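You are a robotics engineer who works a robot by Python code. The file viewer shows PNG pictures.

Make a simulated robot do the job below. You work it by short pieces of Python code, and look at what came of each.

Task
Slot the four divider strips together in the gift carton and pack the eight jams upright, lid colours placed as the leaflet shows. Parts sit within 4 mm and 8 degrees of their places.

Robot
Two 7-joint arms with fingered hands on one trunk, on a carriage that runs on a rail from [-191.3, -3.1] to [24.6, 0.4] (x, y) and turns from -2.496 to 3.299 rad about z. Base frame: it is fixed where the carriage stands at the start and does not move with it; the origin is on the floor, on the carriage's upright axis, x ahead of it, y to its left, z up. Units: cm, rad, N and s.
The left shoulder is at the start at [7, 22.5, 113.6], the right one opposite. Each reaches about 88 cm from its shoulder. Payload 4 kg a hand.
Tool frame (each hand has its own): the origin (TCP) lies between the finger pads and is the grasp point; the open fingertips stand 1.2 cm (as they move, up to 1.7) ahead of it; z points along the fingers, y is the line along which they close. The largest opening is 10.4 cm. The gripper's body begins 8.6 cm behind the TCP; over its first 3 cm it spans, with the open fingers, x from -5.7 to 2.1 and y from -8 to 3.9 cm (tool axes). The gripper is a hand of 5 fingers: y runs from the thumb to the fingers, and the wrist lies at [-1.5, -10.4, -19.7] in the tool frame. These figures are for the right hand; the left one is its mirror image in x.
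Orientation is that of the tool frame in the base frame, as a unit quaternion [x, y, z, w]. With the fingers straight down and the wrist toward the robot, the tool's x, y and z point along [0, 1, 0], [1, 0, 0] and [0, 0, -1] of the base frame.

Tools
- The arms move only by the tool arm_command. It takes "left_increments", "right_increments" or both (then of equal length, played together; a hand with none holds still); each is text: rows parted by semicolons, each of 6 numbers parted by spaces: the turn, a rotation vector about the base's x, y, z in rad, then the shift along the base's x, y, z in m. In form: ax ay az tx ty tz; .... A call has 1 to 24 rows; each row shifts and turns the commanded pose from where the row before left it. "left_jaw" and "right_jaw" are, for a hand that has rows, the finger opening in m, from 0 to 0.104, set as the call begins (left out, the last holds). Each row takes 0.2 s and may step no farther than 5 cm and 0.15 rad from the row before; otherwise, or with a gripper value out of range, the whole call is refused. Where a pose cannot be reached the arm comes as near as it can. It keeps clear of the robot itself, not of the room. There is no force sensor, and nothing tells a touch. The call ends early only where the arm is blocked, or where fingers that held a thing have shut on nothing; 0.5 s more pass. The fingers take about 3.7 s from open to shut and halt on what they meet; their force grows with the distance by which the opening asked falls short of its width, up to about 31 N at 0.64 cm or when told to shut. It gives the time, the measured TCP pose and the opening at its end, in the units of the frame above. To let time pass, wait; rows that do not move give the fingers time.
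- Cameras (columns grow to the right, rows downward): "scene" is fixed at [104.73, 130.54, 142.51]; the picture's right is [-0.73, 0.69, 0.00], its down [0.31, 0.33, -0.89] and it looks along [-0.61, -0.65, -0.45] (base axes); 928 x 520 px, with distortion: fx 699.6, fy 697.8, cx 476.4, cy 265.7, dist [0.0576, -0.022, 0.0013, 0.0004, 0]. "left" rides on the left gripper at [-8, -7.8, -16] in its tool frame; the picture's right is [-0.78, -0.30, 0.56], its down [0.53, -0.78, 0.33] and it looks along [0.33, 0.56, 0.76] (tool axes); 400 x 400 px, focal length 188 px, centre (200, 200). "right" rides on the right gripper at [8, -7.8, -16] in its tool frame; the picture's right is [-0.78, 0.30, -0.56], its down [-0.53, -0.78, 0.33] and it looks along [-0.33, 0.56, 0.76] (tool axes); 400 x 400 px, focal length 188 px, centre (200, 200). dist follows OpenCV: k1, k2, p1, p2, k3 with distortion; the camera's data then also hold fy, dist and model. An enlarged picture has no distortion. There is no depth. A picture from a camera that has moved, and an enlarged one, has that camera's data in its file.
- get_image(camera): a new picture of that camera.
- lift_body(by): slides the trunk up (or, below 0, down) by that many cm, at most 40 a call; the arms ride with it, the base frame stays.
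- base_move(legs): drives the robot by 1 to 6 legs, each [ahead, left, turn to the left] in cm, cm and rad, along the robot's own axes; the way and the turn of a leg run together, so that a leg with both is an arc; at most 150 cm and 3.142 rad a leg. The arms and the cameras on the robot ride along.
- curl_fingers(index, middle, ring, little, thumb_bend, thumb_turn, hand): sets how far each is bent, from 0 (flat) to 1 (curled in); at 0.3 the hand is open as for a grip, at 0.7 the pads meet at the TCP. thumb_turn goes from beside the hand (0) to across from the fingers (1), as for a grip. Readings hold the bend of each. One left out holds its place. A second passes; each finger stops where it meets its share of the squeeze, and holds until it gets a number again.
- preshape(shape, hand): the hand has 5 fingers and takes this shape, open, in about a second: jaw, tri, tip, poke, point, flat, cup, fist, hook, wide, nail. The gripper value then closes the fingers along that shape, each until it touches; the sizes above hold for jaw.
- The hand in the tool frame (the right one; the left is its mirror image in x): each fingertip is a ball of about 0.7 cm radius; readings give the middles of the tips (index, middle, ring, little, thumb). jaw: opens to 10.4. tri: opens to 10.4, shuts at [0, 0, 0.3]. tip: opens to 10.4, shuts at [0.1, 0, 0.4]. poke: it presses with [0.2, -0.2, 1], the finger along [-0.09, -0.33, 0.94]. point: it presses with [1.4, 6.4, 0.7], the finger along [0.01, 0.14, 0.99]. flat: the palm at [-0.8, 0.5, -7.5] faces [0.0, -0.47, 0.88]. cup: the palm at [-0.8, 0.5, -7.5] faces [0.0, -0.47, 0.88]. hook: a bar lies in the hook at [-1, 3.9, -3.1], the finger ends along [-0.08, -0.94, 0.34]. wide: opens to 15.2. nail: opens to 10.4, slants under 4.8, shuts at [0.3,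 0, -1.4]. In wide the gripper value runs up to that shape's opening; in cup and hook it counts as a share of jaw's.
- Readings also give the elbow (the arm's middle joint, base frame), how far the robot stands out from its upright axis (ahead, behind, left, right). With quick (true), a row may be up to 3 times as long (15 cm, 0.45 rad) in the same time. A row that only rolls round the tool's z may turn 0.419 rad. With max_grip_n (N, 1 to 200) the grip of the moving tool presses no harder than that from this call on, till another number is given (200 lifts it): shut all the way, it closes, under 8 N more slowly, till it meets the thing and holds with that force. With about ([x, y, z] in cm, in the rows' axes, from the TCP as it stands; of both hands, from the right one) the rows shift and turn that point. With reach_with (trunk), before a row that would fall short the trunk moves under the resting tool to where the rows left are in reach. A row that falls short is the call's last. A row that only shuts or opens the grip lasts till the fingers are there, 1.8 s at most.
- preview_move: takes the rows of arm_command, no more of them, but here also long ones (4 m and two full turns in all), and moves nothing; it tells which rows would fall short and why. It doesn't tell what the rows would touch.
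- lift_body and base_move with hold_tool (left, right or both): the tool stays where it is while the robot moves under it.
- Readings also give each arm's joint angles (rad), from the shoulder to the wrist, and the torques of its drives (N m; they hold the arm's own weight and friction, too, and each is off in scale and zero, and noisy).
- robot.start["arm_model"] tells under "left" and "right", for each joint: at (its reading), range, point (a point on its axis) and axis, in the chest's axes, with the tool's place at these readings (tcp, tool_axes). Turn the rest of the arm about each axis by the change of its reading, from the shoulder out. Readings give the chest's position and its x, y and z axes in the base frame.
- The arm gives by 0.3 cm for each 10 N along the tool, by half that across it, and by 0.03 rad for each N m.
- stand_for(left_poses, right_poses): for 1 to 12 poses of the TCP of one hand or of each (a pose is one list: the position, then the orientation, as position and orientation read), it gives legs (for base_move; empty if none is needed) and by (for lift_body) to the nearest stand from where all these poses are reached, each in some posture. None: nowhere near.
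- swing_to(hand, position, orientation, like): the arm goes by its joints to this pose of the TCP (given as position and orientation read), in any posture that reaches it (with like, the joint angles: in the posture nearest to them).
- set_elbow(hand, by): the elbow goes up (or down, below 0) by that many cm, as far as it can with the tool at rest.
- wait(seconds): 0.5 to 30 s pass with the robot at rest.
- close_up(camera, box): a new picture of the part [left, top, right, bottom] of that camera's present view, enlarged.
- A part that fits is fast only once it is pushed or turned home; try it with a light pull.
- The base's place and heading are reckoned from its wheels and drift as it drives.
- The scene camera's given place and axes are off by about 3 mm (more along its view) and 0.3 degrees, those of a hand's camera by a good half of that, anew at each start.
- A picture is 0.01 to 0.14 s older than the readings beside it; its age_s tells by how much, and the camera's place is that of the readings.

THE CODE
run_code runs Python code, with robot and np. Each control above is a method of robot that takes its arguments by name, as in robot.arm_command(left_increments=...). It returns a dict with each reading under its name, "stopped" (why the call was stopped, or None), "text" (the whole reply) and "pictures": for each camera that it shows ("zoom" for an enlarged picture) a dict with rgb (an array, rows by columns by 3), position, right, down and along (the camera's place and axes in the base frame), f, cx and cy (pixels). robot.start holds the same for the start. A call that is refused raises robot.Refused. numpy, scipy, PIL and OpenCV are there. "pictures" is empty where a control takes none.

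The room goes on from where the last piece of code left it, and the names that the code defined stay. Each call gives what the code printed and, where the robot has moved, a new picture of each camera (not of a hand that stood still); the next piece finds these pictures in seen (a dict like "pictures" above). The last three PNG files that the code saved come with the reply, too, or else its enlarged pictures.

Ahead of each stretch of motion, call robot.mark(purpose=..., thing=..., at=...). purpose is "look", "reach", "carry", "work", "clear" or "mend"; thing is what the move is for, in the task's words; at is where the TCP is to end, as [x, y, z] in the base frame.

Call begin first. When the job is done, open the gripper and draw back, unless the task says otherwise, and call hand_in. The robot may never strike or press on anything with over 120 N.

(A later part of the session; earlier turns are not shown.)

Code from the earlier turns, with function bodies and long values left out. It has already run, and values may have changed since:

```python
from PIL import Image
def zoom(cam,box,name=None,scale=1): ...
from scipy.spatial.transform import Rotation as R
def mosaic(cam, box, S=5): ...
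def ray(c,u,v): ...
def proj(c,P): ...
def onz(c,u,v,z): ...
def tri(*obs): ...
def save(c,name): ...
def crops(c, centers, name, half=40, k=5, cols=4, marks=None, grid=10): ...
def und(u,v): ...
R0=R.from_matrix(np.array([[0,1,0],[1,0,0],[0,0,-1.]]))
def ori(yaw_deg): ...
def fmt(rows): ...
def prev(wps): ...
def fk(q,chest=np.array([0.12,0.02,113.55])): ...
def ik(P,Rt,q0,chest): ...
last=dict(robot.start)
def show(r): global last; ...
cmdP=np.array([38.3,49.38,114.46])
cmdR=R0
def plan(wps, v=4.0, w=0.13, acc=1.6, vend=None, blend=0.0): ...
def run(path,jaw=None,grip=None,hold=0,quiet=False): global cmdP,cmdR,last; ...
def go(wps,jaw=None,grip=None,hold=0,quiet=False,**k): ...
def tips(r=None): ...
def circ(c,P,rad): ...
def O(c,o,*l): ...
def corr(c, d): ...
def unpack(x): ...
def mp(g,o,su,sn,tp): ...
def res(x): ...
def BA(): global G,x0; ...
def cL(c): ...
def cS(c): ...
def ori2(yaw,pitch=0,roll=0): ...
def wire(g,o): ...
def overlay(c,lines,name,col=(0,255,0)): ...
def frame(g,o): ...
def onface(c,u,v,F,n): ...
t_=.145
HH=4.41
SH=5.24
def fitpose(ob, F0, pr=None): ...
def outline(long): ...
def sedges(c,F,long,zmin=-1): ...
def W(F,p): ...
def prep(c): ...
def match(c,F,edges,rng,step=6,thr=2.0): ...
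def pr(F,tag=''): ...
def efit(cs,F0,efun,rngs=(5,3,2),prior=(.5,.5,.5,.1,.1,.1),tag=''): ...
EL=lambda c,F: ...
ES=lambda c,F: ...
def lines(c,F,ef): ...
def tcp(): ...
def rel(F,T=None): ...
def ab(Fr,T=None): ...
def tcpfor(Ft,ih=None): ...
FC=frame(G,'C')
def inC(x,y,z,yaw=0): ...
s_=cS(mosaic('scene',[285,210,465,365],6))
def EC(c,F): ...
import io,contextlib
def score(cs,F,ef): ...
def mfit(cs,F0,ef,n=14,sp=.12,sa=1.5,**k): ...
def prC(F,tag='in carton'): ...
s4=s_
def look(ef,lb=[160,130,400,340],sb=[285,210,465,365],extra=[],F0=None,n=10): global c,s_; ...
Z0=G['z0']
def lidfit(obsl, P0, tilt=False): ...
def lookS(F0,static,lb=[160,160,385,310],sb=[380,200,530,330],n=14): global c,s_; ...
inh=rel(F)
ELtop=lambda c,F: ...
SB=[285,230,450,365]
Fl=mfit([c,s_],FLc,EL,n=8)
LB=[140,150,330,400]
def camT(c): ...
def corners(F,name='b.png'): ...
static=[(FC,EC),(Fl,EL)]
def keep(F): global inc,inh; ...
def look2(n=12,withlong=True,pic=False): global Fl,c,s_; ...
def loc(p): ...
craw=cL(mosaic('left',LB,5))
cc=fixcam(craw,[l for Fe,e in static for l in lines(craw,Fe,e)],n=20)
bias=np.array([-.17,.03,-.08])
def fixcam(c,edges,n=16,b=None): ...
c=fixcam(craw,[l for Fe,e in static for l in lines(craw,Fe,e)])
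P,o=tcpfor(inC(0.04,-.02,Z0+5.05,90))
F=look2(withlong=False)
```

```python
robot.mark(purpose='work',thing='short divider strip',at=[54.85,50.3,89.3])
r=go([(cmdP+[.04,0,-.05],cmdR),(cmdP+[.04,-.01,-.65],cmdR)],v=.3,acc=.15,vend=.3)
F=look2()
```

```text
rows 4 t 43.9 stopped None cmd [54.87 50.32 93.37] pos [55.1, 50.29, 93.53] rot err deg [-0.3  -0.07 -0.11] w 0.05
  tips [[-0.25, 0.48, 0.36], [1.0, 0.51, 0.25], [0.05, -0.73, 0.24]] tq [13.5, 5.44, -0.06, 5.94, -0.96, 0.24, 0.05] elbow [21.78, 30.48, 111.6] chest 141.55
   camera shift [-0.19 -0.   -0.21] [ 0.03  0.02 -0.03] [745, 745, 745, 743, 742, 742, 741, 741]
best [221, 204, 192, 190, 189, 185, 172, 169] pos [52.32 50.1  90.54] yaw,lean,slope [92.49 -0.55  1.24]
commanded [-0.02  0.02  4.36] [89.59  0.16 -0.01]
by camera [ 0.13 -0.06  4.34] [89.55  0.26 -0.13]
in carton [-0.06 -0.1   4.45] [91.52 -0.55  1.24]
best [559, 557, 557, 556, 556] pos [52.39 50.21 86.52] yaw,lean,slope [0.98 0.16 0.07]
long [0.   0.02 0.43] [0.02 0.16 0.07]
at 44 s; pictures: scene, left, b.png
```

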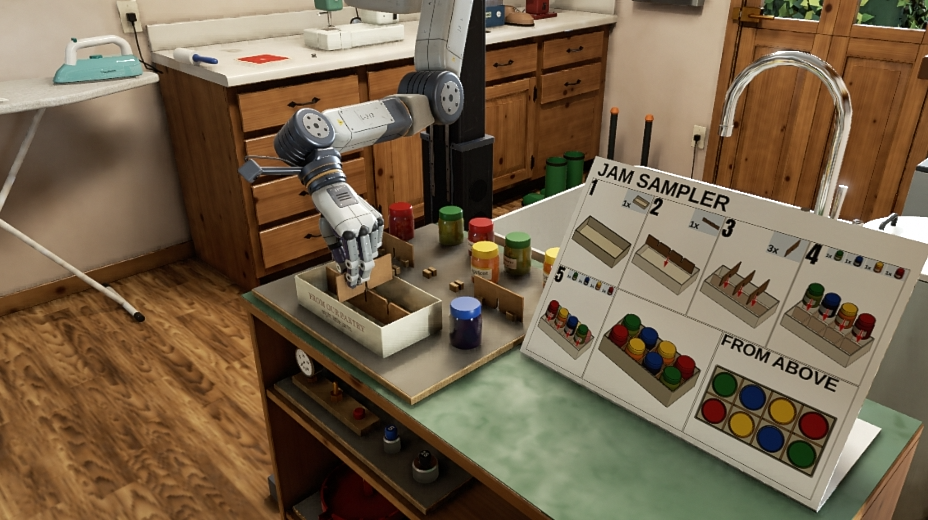

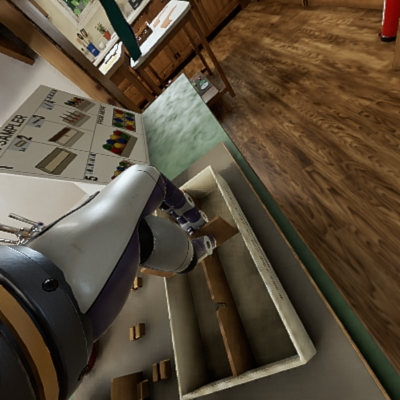

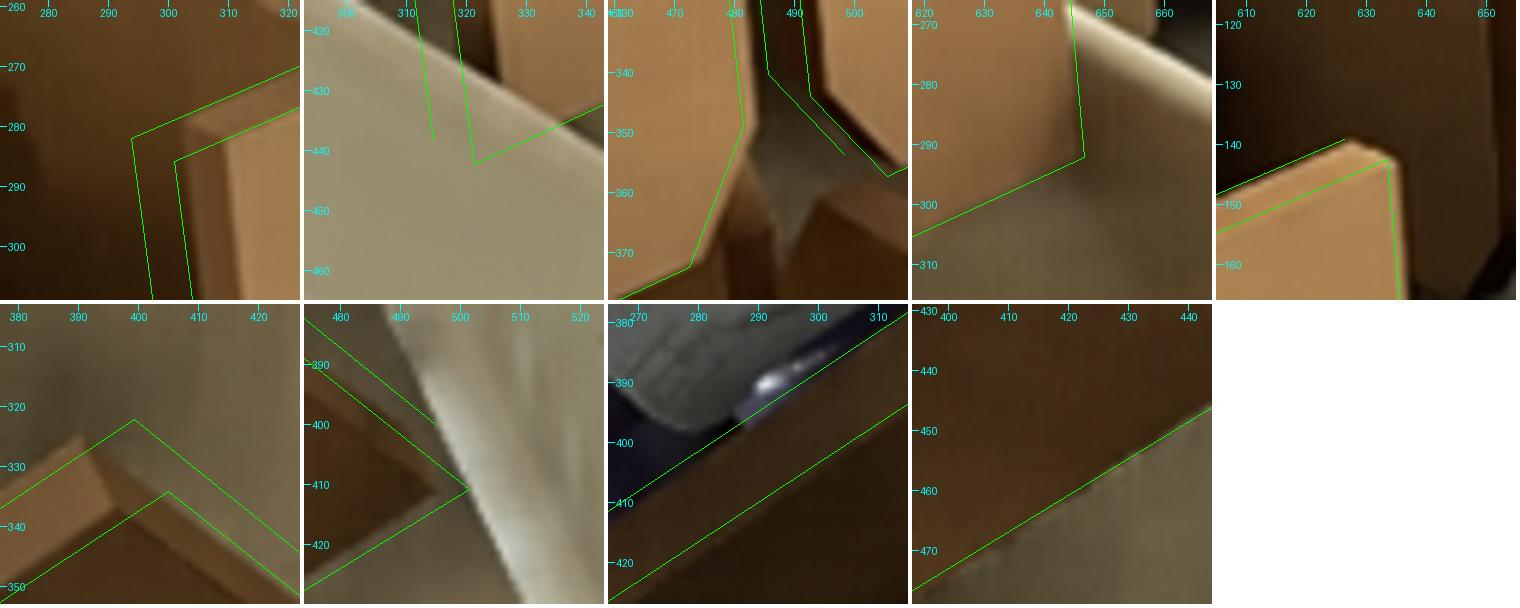

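```python
F=fitpose([(c,(t_,-SH,HH),390.5,324.5),(c,(-t_,-SH,HH),396,337),(c,(-t_,-SH,0),496.5,411.5),(s_,(t_,-SH,HH),309.5,282.5),(s_,(t_,SH,HH),635.5,143),(s_,(t_,-.53,0),474.5,371.5)],F)
F=mfit([c,s_],F,ES,n=8,sp=.04,sa=.7);prC(F);keep(F)
overlay(s_,lines(s_,F,ES)+lines(s_,FC,EC),'a.png');Image.fromarray(c['rgb'][150:650,100:600]).resize((1000,1000),Image.BICUBIC).save('c.png')
print('tips in strip frame',F[1].inv().apply(tips()-F[0]).round(2));print(last['left_bend'])
pr(efit([s_],FC,EC,prior=(.5,.5,.001,.00001,.00001,.1)));pr(FC)
```

```text
pos [52.22 50.02 90.48] yaw,lean(y),slope(x) deg [93.66 -0.28  0.36] rms 0.5 sd [0.01 0.03 0.02] [0.32 0.16 0.25]
best [320, 319, 319, 318, 318, 318, 318, 317] pos [52.21 50.02 90.48] yaw,lean,slope [93.89 -0.63  0.35]
in carton [-0.18 -0.17  4.39] [92.92 -0.63  0.35]
tips in strip frame [[ 0.6  -3.19  2.77]
 [ 0.72 -1.94  2.84]
 [-0.81 -0.13  9.56]
 [-0.87  1.08  9.91]
 [-0.59 -2.78  2.75]]
[0.7, 0.71, 1.0, 1.0, 0.69, 1.0]
 n [333] med 0.26 pos [52.3  50.14 86.09] yaw,lean,slope [0.98 0.   0.  ]
 pos [52.3  50.14 86.09] yaw,lean,slope [0.98 0.   0.  ]
 pos [52.38 50.2  86.09] yaw,lean,slope [0.97 0.   0.  ]
at 44 s; pictures: a.png, c.png
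```

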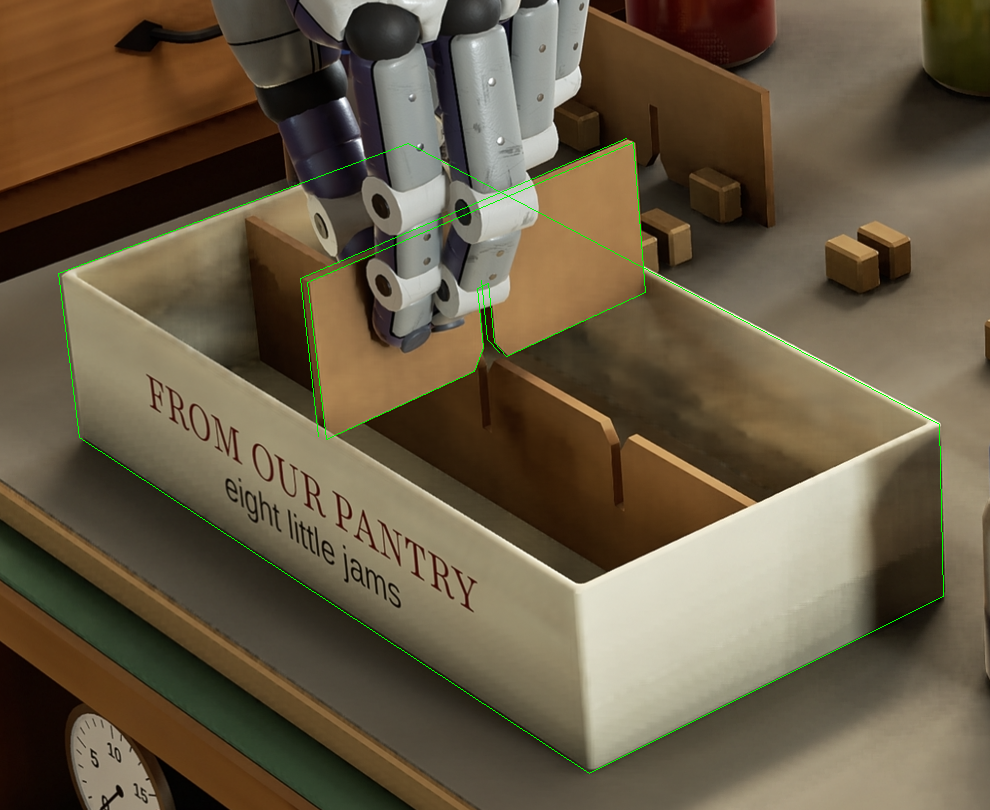

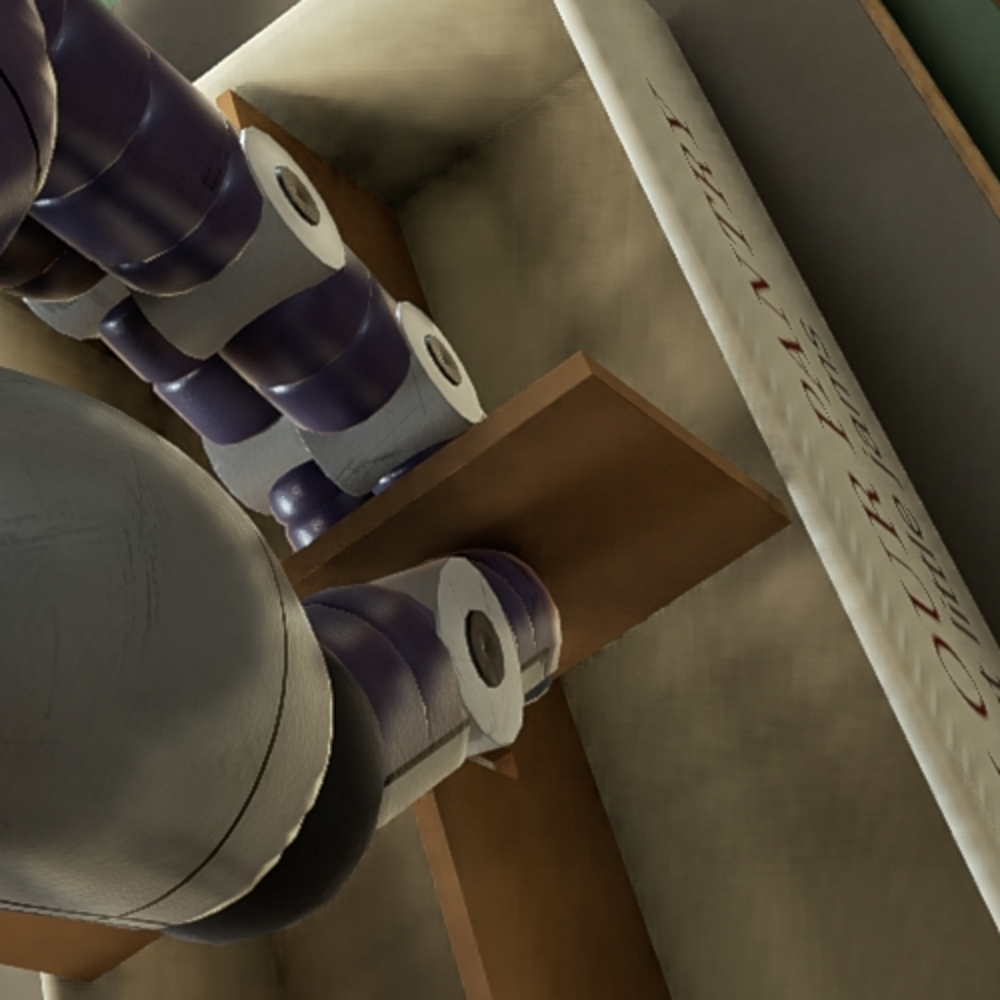

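```python
def quiet(f,*a,**k):
    with contextlib.redirect_stdout(io.StringIO()): return f(*a,**k)
PLAN=(.5,.5,.0001,.00001,.00001,.1)
FC0=frame(G,'C')
Fb=quiet(efit,[s4],FC0,EC,prior=PLAN,rngs=(5,3,2,2));pr(Fb,'earlier')
cal=rel(FC0,Fb)
def updC():
    global FC,Fl,static
    Fn=ab(cal,quiet(efit,[s_],FC,EC,prior=PLAN,rngs=(8,5,3,2,2)));Fl=ab(rel(Fl,FC),Fn)
    for k in placed: placed[k]=ab(rel(placed[k],FC),Fn)
    FC=Fn;static=[(FC,EC),(Fl,EL)];pr(FC,'carton')
placed={}
updC()
def look2(n=16,withlong=True,pic=False):
    global c,s_,Fl
    c=cL(mosaic('left',LB,5));s_=cS(mosaic('scene',SB,6));updC()
    c=fixcam(c,[l for Fe,e in static for l in lines(c,Fe,e)],n=12)
    F0=ab(inc,camT(c));F=mfit([c,s_],F0,ES,n=n,sp=.08,sa=1.5);prC(ab(inh),'commanded');prC(F0,'by camera');prC(F)
    if withlong: Fl=mfit([c,s_],Fl,EL,n=5,sp=.04,sa=.7);prC(Fl,'long')
    if pic: overlay(s_,lines(s_,F,ES)+lines(s_,FC,EC),'a.png')
    corners(F);keep(F);return F
F=look2()
```

```text
earlier pos [52.37 50.16 86.09] yaw,lean,slope [0.93 0.   0.  ]
carton pos [52.31 50.18 86.09] yaw,lean,slope [1.02 0.   0.  ]
carton pos [52.31 50.18 86.09] yaw,lean,slope [1.02 0.   0.  ]
   camera shift [-0.26 -0.04 -0.21] [0.11 0.   0.02] [746, 745, 744, 742, 739, 738, 738, 737]
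best [359, 358, 356, 356, 356, 356, 356, 355] pos [52.17 50.   90.48] yaw,lean,slope [93.88 -0.6   0.23]
commanded [-0.11 -0.15  4.39] [92.87 -0.63  0.35]
by camera [-0.18 -0.17  4.41] [92.92 -0.71  0.33]
in carton [-0.15 -0.18  4.39] [92.86 -0.6   0.23]
best [631, 631, 631, 630, 630] pos [52.32 50.17 86.48] yaw,lean,slope [0.92 0.11 0.01]
long [ 0.   -0.01  0.39] [-0.1   0.11  0.01]
at 44 s; pictures: b.png
```

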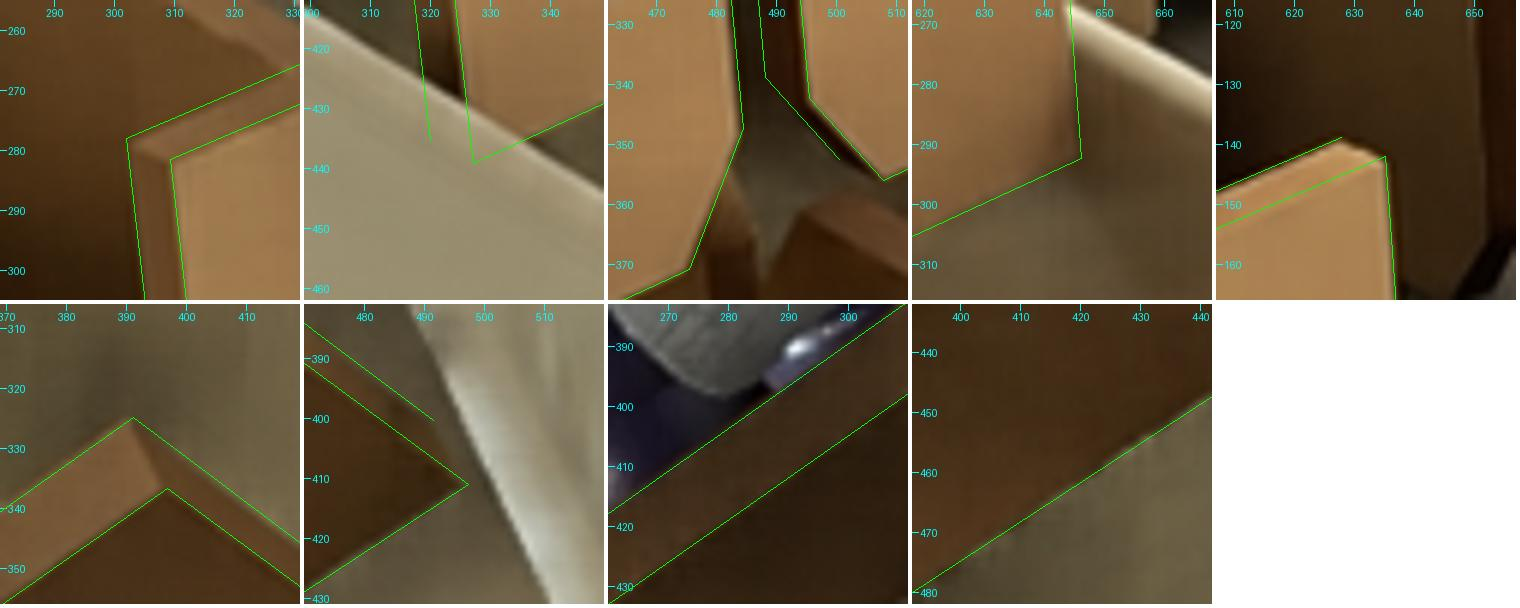

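```python
P,o=tcpfor(inC(-0.05,-.03,Z0+4.05,90));r=go([(P,o)],v=.3,w=.025,acc=.2)
F=look2()
```

```text
rows 4 t 45.2 stopped None cmd [54.97 50.37 93.04] pos [55.0, 50.4, 93.28] rot err deg [-0.02  0.01  0.1 ] w 0.05
  tips [[-1.12, 0.16, 0.29], [1.21, 0.64, 0.24], [0.31, -0.83, 0.18]] tq [13.54, 5.91, 0.12, 6.08, -0.86, 0.32, 0.06] elbow [21.43, 30.42, 111.43] chest 141.55
carton pos [52.31 50.18 86.09] yaw,lean,slope [1.02 0.   0.  ]
   camera shift [ 0.48 -0.   -0.45] [0.02 1.68 0.03] [608, 604, 604, 604, 603, 602, 542, 540]
best [123, 122, 119, 118, 118, 117, 117, 117] pos [52.37 50.37 90.18] yaw,lean,slope [90.07 -1.95  1.1 ]
commanded [-0.04 -0.03  4.05] [89.99  0.   -0.  ]
by camera [0.03 0.02 4.03] [90.19 -0.48  1.83]
in carton [0.07 0.18 4.09] [89.04 -1.95  1.1 ]
best [476, 472, 471, 469, 469] pos [52.28 50.24 86.47] yaw,lean,slope [ 0.96 -0.21  0.44]
long [-0.03  0.06  0.38] [-0.07 -0.21  0.44]
at 45 s; pictures: scene, b.png
```

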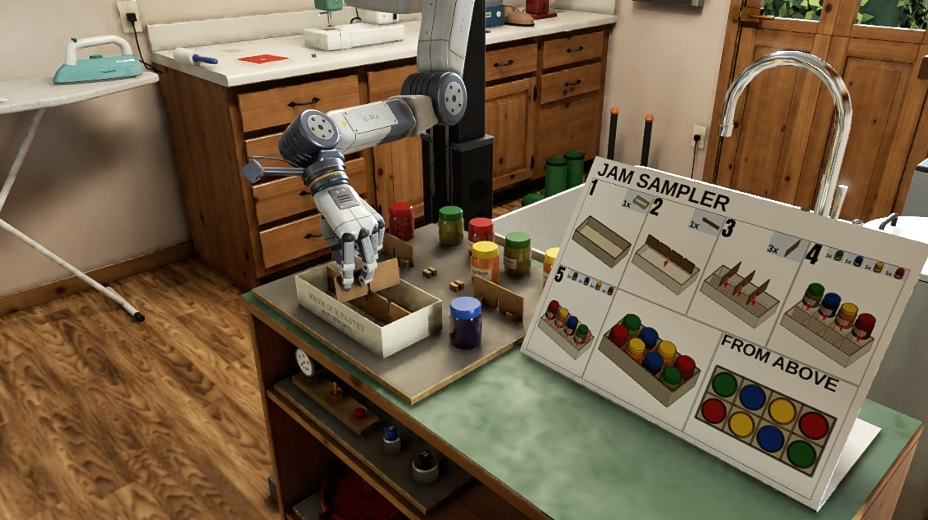

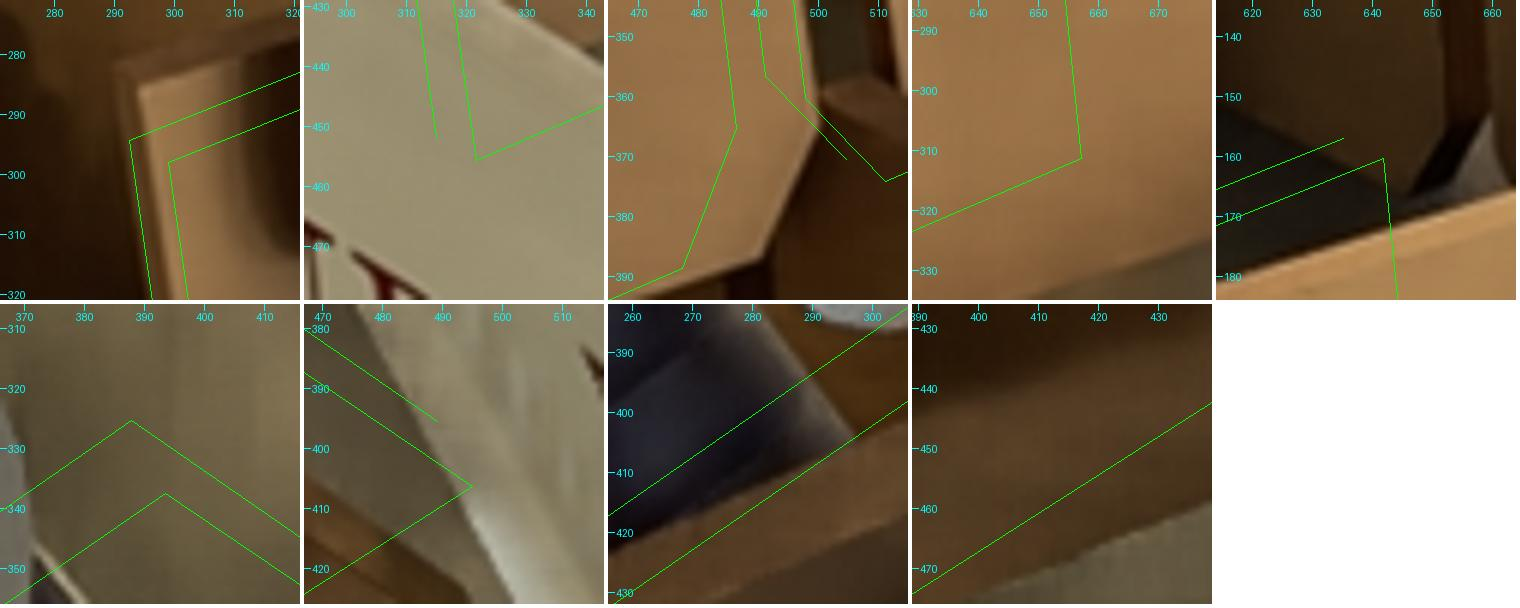

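```python
craw=cL(mosaic('left',LB,5));s_=cS(mosaic('scene',SB,6))
Fl=inC(0,0,Z0+.4)
overlay(s_,lines(s_,FC,EC)+lines(s_,Fl,EL),'a.png');save(craw,'b.png')
print(last['left_bend'],last['t'])
```

```text
[0.71, 0.71, 1.0, 1.0, 0.69, 1.0] 45.2
at 45 s; pictures: a.png, b.png
```

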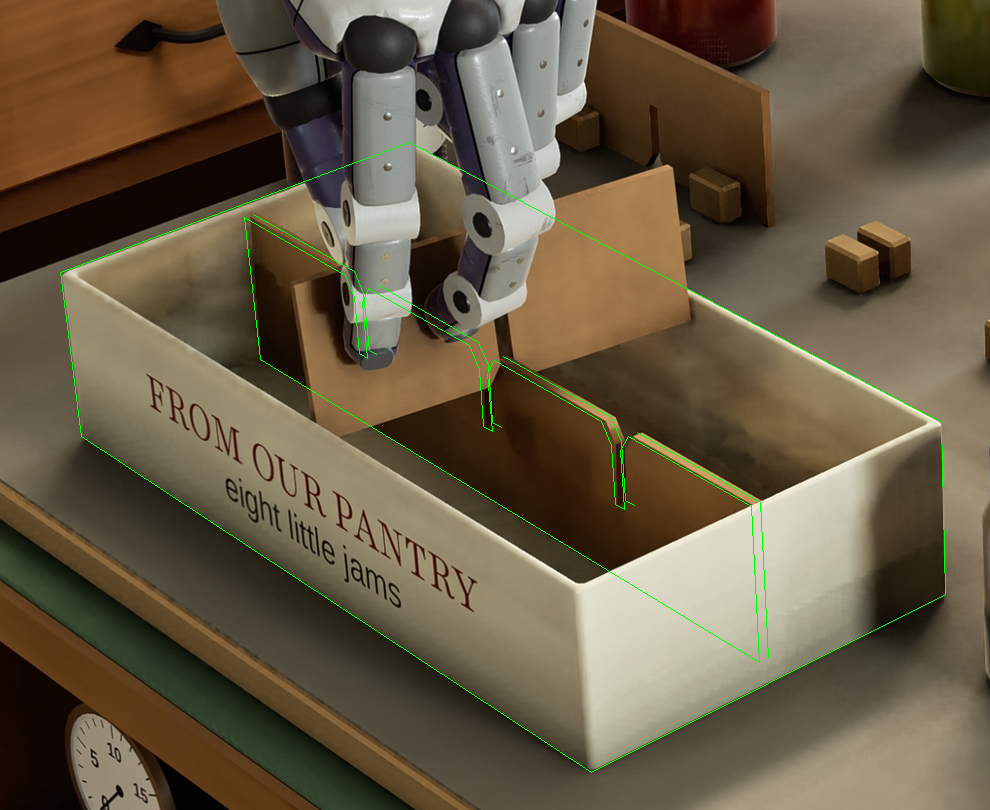

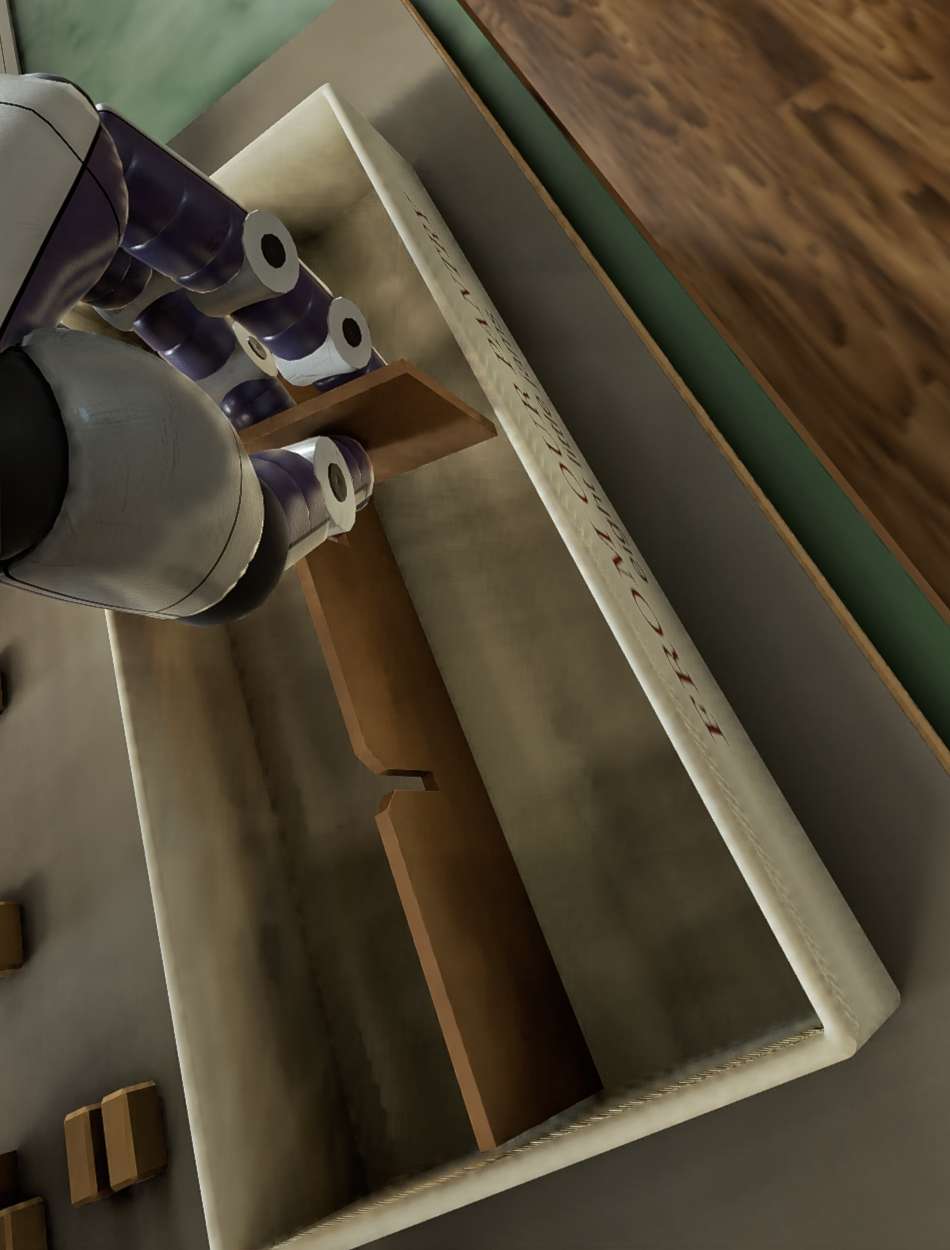

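```python
r=run([],grip=9,hold=1)
craw=cL(mosaic('left',LB,5));s_=cS(mosaic('scene',SB,6))
overlay(s_,lines(s_,FC,EC)+lines(s_,Fl,EL),'a.png');save(craw,'b.png')
print(last['left_bend'],last['t'])
```

```text
rows 1 t 46.0 stopped None cmd [54.97 50.37 93.04] pos [54.98, 50.41, 93.27] rot err deg [-0.02  0.01  0.1 ] w 0.01
  tips [[-0.89, 0.29, 0.41], [0.91, 0.67, 0.27], [0.25, -0.79, 0.2]] tq [13.83, 5.35, 0.01, 6.14, -0.93, 0.35, 0.07] elbow [21.43, 30.42, 111.43] chest 141.55
[0.71, 0.7, 1.0, 1.0, 0.69, 1.0] 46.0
at 46 s; pictures: scene, a.png, b.png
```

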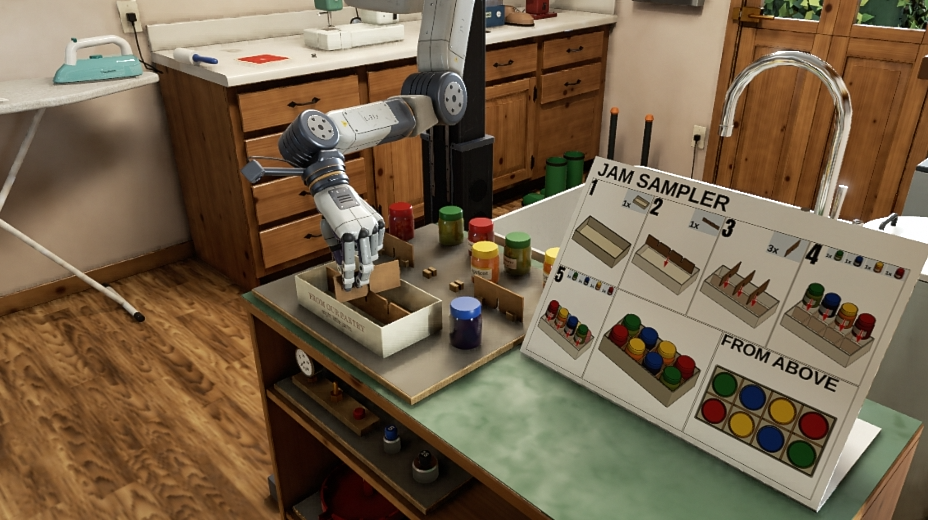

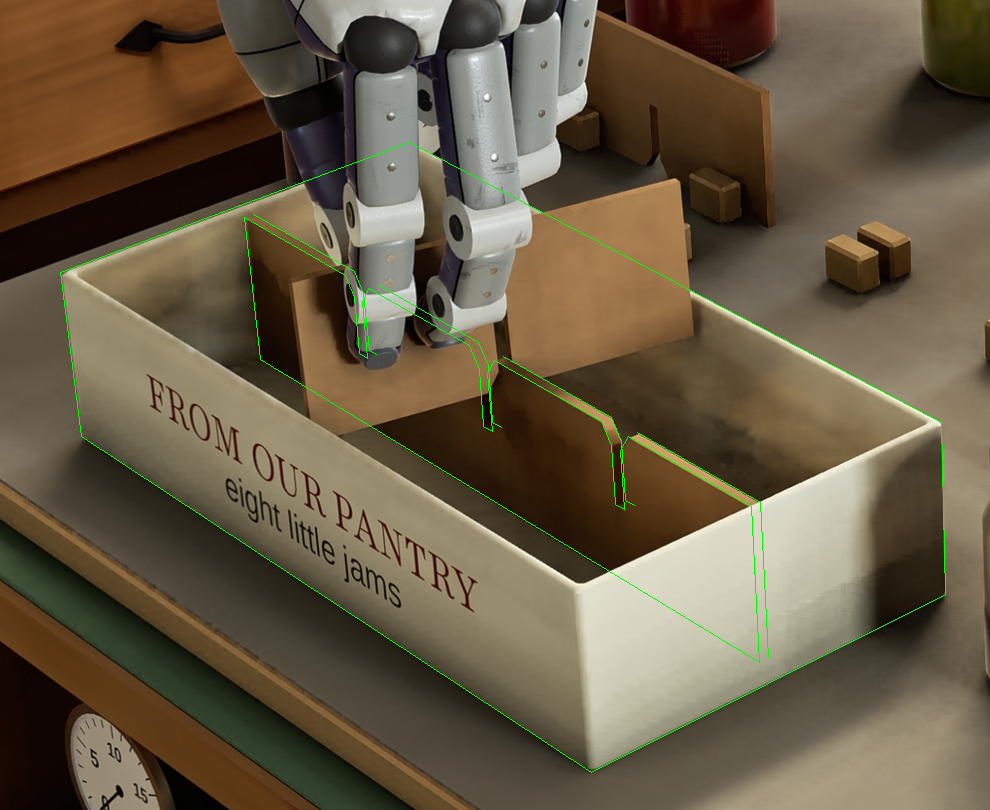

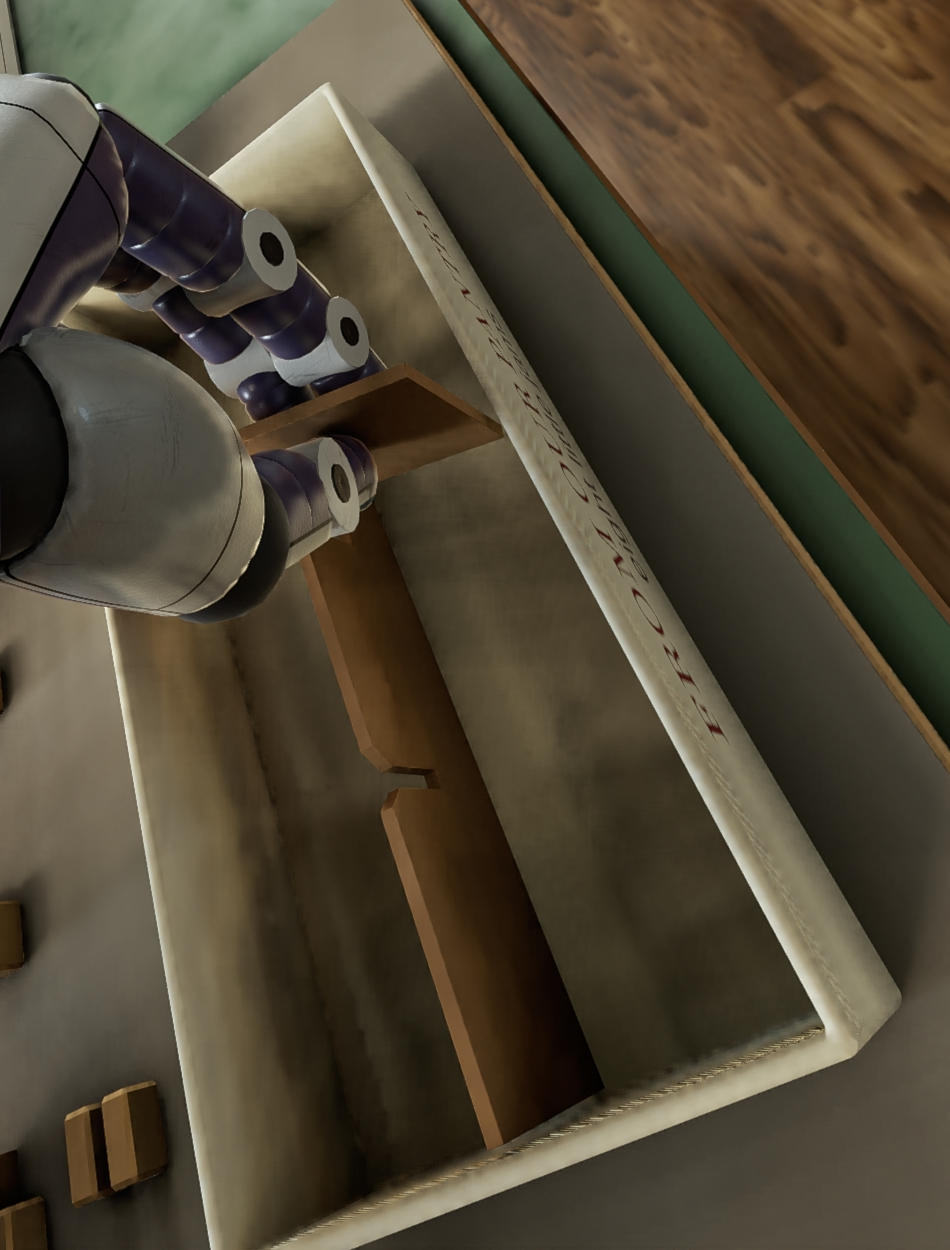

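```python
static=[(FC,EC),(Fl,EL)]
c=fixcam(craw,[l for Fe,e in static for l in lines(craw,Fe,e)])
F=fitpose([(c,(t_,-SH,HH),404,363),(c,(-t_,-SH,0),503,437),(s_,(t_,-SH,HH),292,283),(s_,(t_,SH,HH),680,182),(s_,(t_,SH,0),694,335),(s_,(t_,.53,0),520,375)],F)
F=mfit([c,s_],F,ES,n=12,sp=.05,sa=1);prC(F);keep(F);corners(F)
Fl=mfit([c,s_],Fl,EL,n=5,sp=.04,sa=.7);prC(Fl,'long')
print('tips in strip frame',F[1].inv().apply(tips()-F[0]).round(2))
```

```text
camera shift [-0.1  -0.02 -0.13] [0.12 0.09 0.03] [703, 699, 696, 689, 688, 687, 686, 685]
pos [52.29 50.8  90.21] yaw,lean(y),slope(x) deg [77.43 -2.54  0.42] rms 2.66 sd [0.02 0.03 0.02] [0.33 0.15 0.31]
best [329, 329, 329, 317, 308, 295, 290, 286] pos [52.27 50.86 90.16] yaw,lean,slope [77.44 -3.11  0.6 ]
in carton [-0.03  0.68  4.07] [76.42 -3.11  0.6 ]
best [620, 619, 619, 618, 618] pos [52.32 50.22 86.48] yaw,lean,slope [ 0.85 -0.04  0.09]
long [0.01 0.04 0.39] [-0.18 -0.04  0.09]
tips in strip frame [[ 0.77 -3.55  2.76]
 [ 0.85 -1.71  2.88]
 [-0.9  -0.22  9.68]
 [-1.23  0.94 10.04]
 [-0.49 -2.59  2.88]]
at 46 s; pictures: b.png
```

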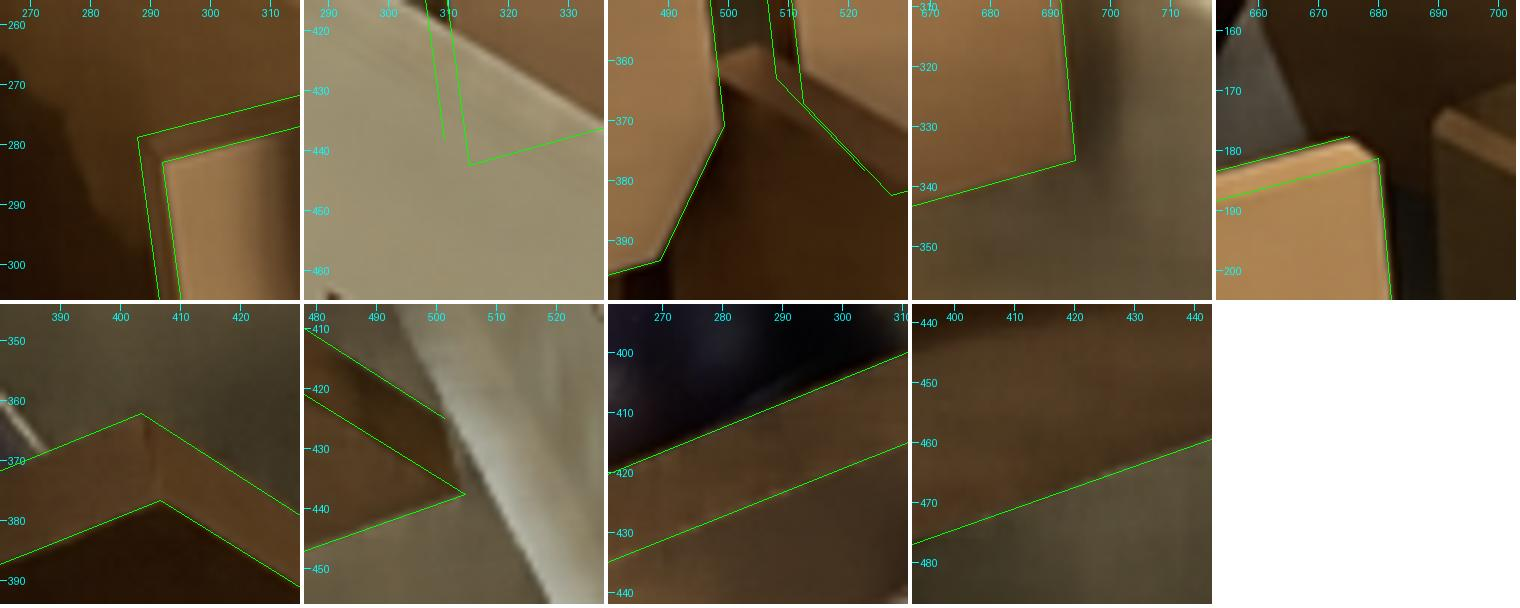

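```python
robot.mark(purpose='mend',thing='short divider strip',at=[55,50.4,93])
P,o=tcpfor(inC(0,.05,Z0+4.1,89.5));print(P);r=go([(P,o)],v=.3,w=.06,acc=.15)
F=look2()
```

```text
[55.01592401 50.51310844 93.09283521]
rows 6 t 47.7 stopped None cmd [55.02 50.51 93.09] pos [55.13, 50.49, 93.26] rot err deg [-0.12  0.1  -0.27] w 0.0
  tips [[-0.88, 0.36, 0.45], [0.91, 0.67, 0.27], [0.2, -0.8, 0.28]] tq [15.43, 5.97, -0.04, 5.77, -0.82, 0.24, 0.01] elbow [23.8, 30.7, 113.1] chest 141.59
carton pos [52.31 50.18 86.09] yaw,lean,slope [1.03 0.   0.  ]
   camera shift [-0.2   0.01 -0.03] [ 0.03 -0.05  0.1 ] [763, 763, 760, 760, 759, 758, 758, 758]
best [317, 316, 316, 311, 305, 305, 304, 265] pos [52.29 50.21 90.04] yaw,lean,slope [92.15 -0.42 -0.03]
commanded [0.   0.05 4.1 ] [89.5 -0.  -0. ]
by camera [-0.    0.06  4.  ] [89.18  0.27 -0.16]
in carton [-0.02  0.04  3.95] [91.12 -0.42 -0.03]
best [635, 634, 634, 633, 633] pos [52.31 50.2  86.47] yaw,lean,slope [0.82 0.13 0.05]
long [0.   0.03 0.38] [-0.21  0.13  0.05]
at 48 s; pictures: scene, left, b.png
```

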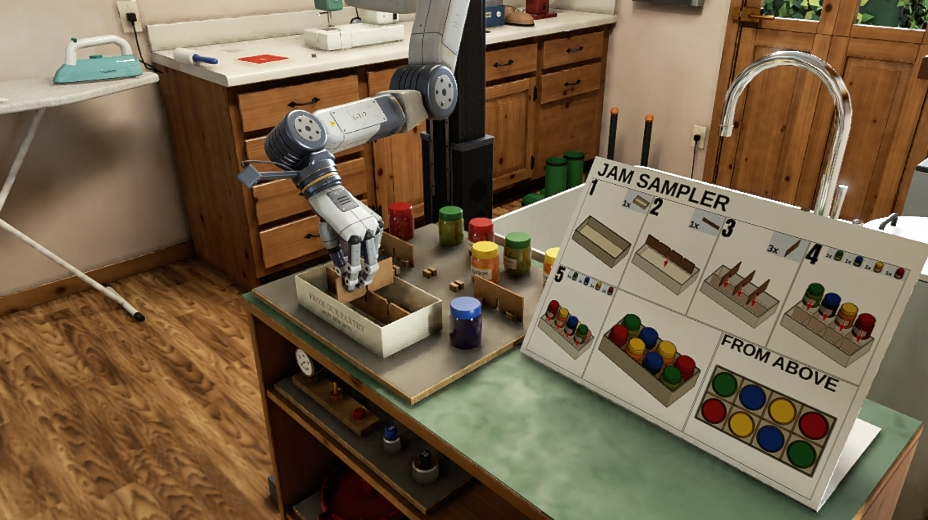

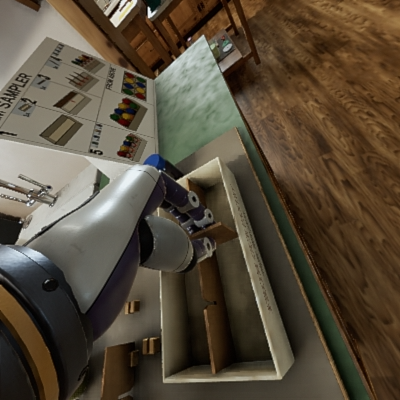

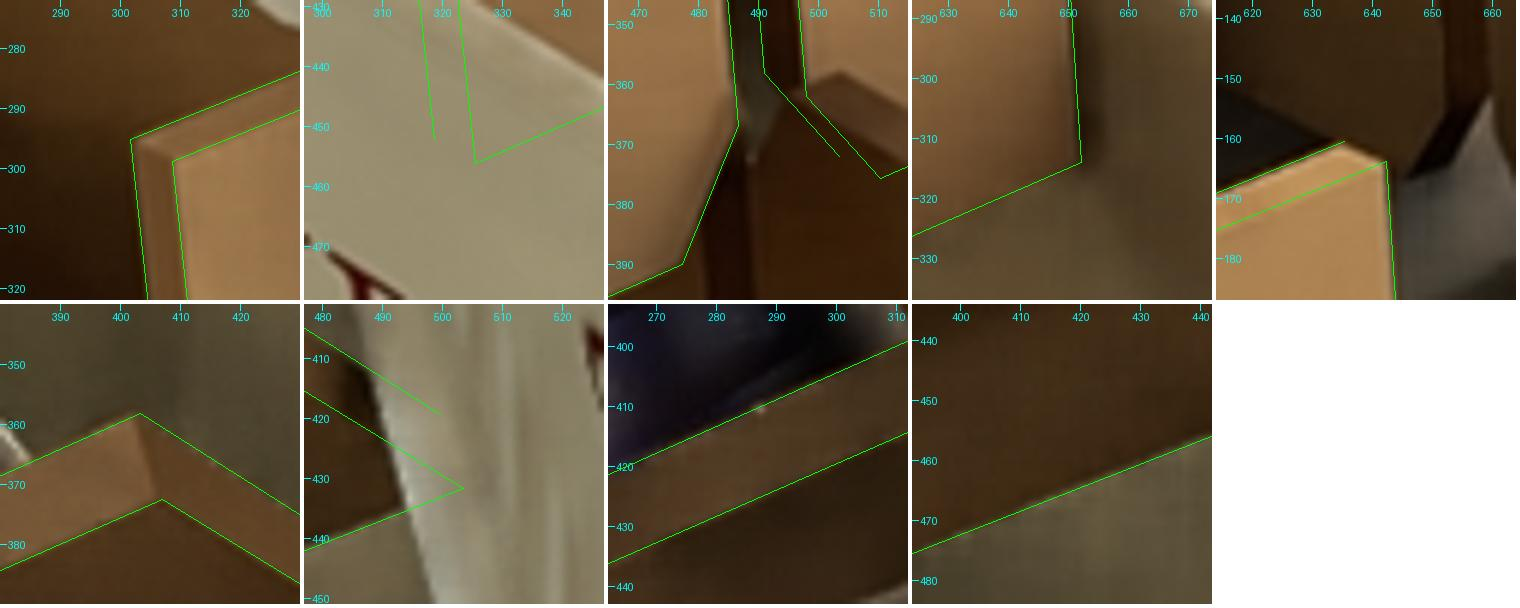

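```python
robot.mark(purpose='work',thing='short divider strip',at=[55,50.5,89.5])
P,o=tcpfor(inC(0,.03,Z0+2.65,90));r=go([(P,o)],v=.6,w=.06,acc=.3)
F=look2()
def errC(F):
    return FC[1].inv().apply(F[0]-FC[0]),(FC[1].inv()*F[1]).as_euler('ZYX',degrees=True)
e,a=errC(F)
if abs(e[0])<.17 and abs(e[1]-.03)<.2 and abs(a[0]-90)<5:
    P,o=tcpfor(inC(0,.03,Z0+1.3,90));r=go([(P+[0,0,1.1],o),(P,o)],v=.5,w=.06,acc=.2,vend=.3)
    F=look2(pic=True)
```

```text
rows 4 t 48.9 stopped None cmd [55.04 50.48 91.79] pos [55.14, 50.54, 91.76] rot err deg [ 0.2  -0.03  0.15] w 0.05
  tips [[-0.88, 0.36, 0.45], [0.91, 0.67, 0.27], [0.04, -0.76, 0.32]] tq [15.66, 5.66, -0.22, 5.79, -0.93, 0.29, 0.09] elbow [23.8, 30.7, 113.1] chest 141.59
carton pos [52.31 50.18 86.09] yaw,lean,slope [1.01 0.   0.  ]
   camera shift [-0.19 -0.08 -0.07] [0.04 0.01 0.05] [795, 794, 794, 794, 793, 793, 793, 793]
best [274, 274, 272, 271, 271, 270, 266, 249] pos [52.33 50.21 88.71] yaw,lean,slope [92.53 -0.12 -0.01]
commanded [0.   0.03 2.65] [90.01  0.   -0.  ]
by camera [-0.    0.09  2.6 ] [90.33 -0.41  0.03]
in carton [0.02 0.03 2.62] [91.52 -0.12 -0.01]
best [619, 618, 618, 617, 616] pos [52.31 50.21 86.47] yaw,lean,slope [0.81 0.16 0.05]
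long [0.   0.03 0.39] [-0.2   0.16  0.05]
rows 5 t 50.1 stopped None cmd [55.02 50.41 90.46] pos [55.1, 50.49, 90.6] rot err deg [ 0.   -0.25  0.05] w 0.02
  tips [[-0.78, 0.51, 0.4], [0.91, 0.67, 0.27], [0.04, -0.76, 0.32]] tq [15.2, 6.07, -0.3, 5.69, -0.95, 0.22, 0.07] elbow [23.69, 30.72, 113.08] chest 141.59
carton pos [52.31 50.18 86.09] yaw,lean,slope [1.02 0.   0.  ]
   camera shift [-0.27 -0.01  0.12] [-0.06 -0.48  0.05] [572, 570, 568, 566, 511, 509, 505, 499]
best [158, 155, 149, 146, 145, 140, 139, 137] pos [52.54 50.22 87.39] yaw,lean,slope [92.19  2.83 -3.43]
commanded [-0.    0.03  1.3 ] [89.99 -0.   -0.  ]
by camera [0.01 0.07 1.32] [89.97  0.27 -0.73]
in carton [0.24 0.04 1.3 ] [91.17  2.83 -3.43]
best [564, 563, 563, 508, 360] pos [52.18 50.07 86.48] yaw,lean,slope [ 0.63  2.59 -0.07]
long [-0.13 -0.11  0.39] [-0.39  2.59 -0.07]
at 50 s; pictures: scene, left, a.png, b.png
```

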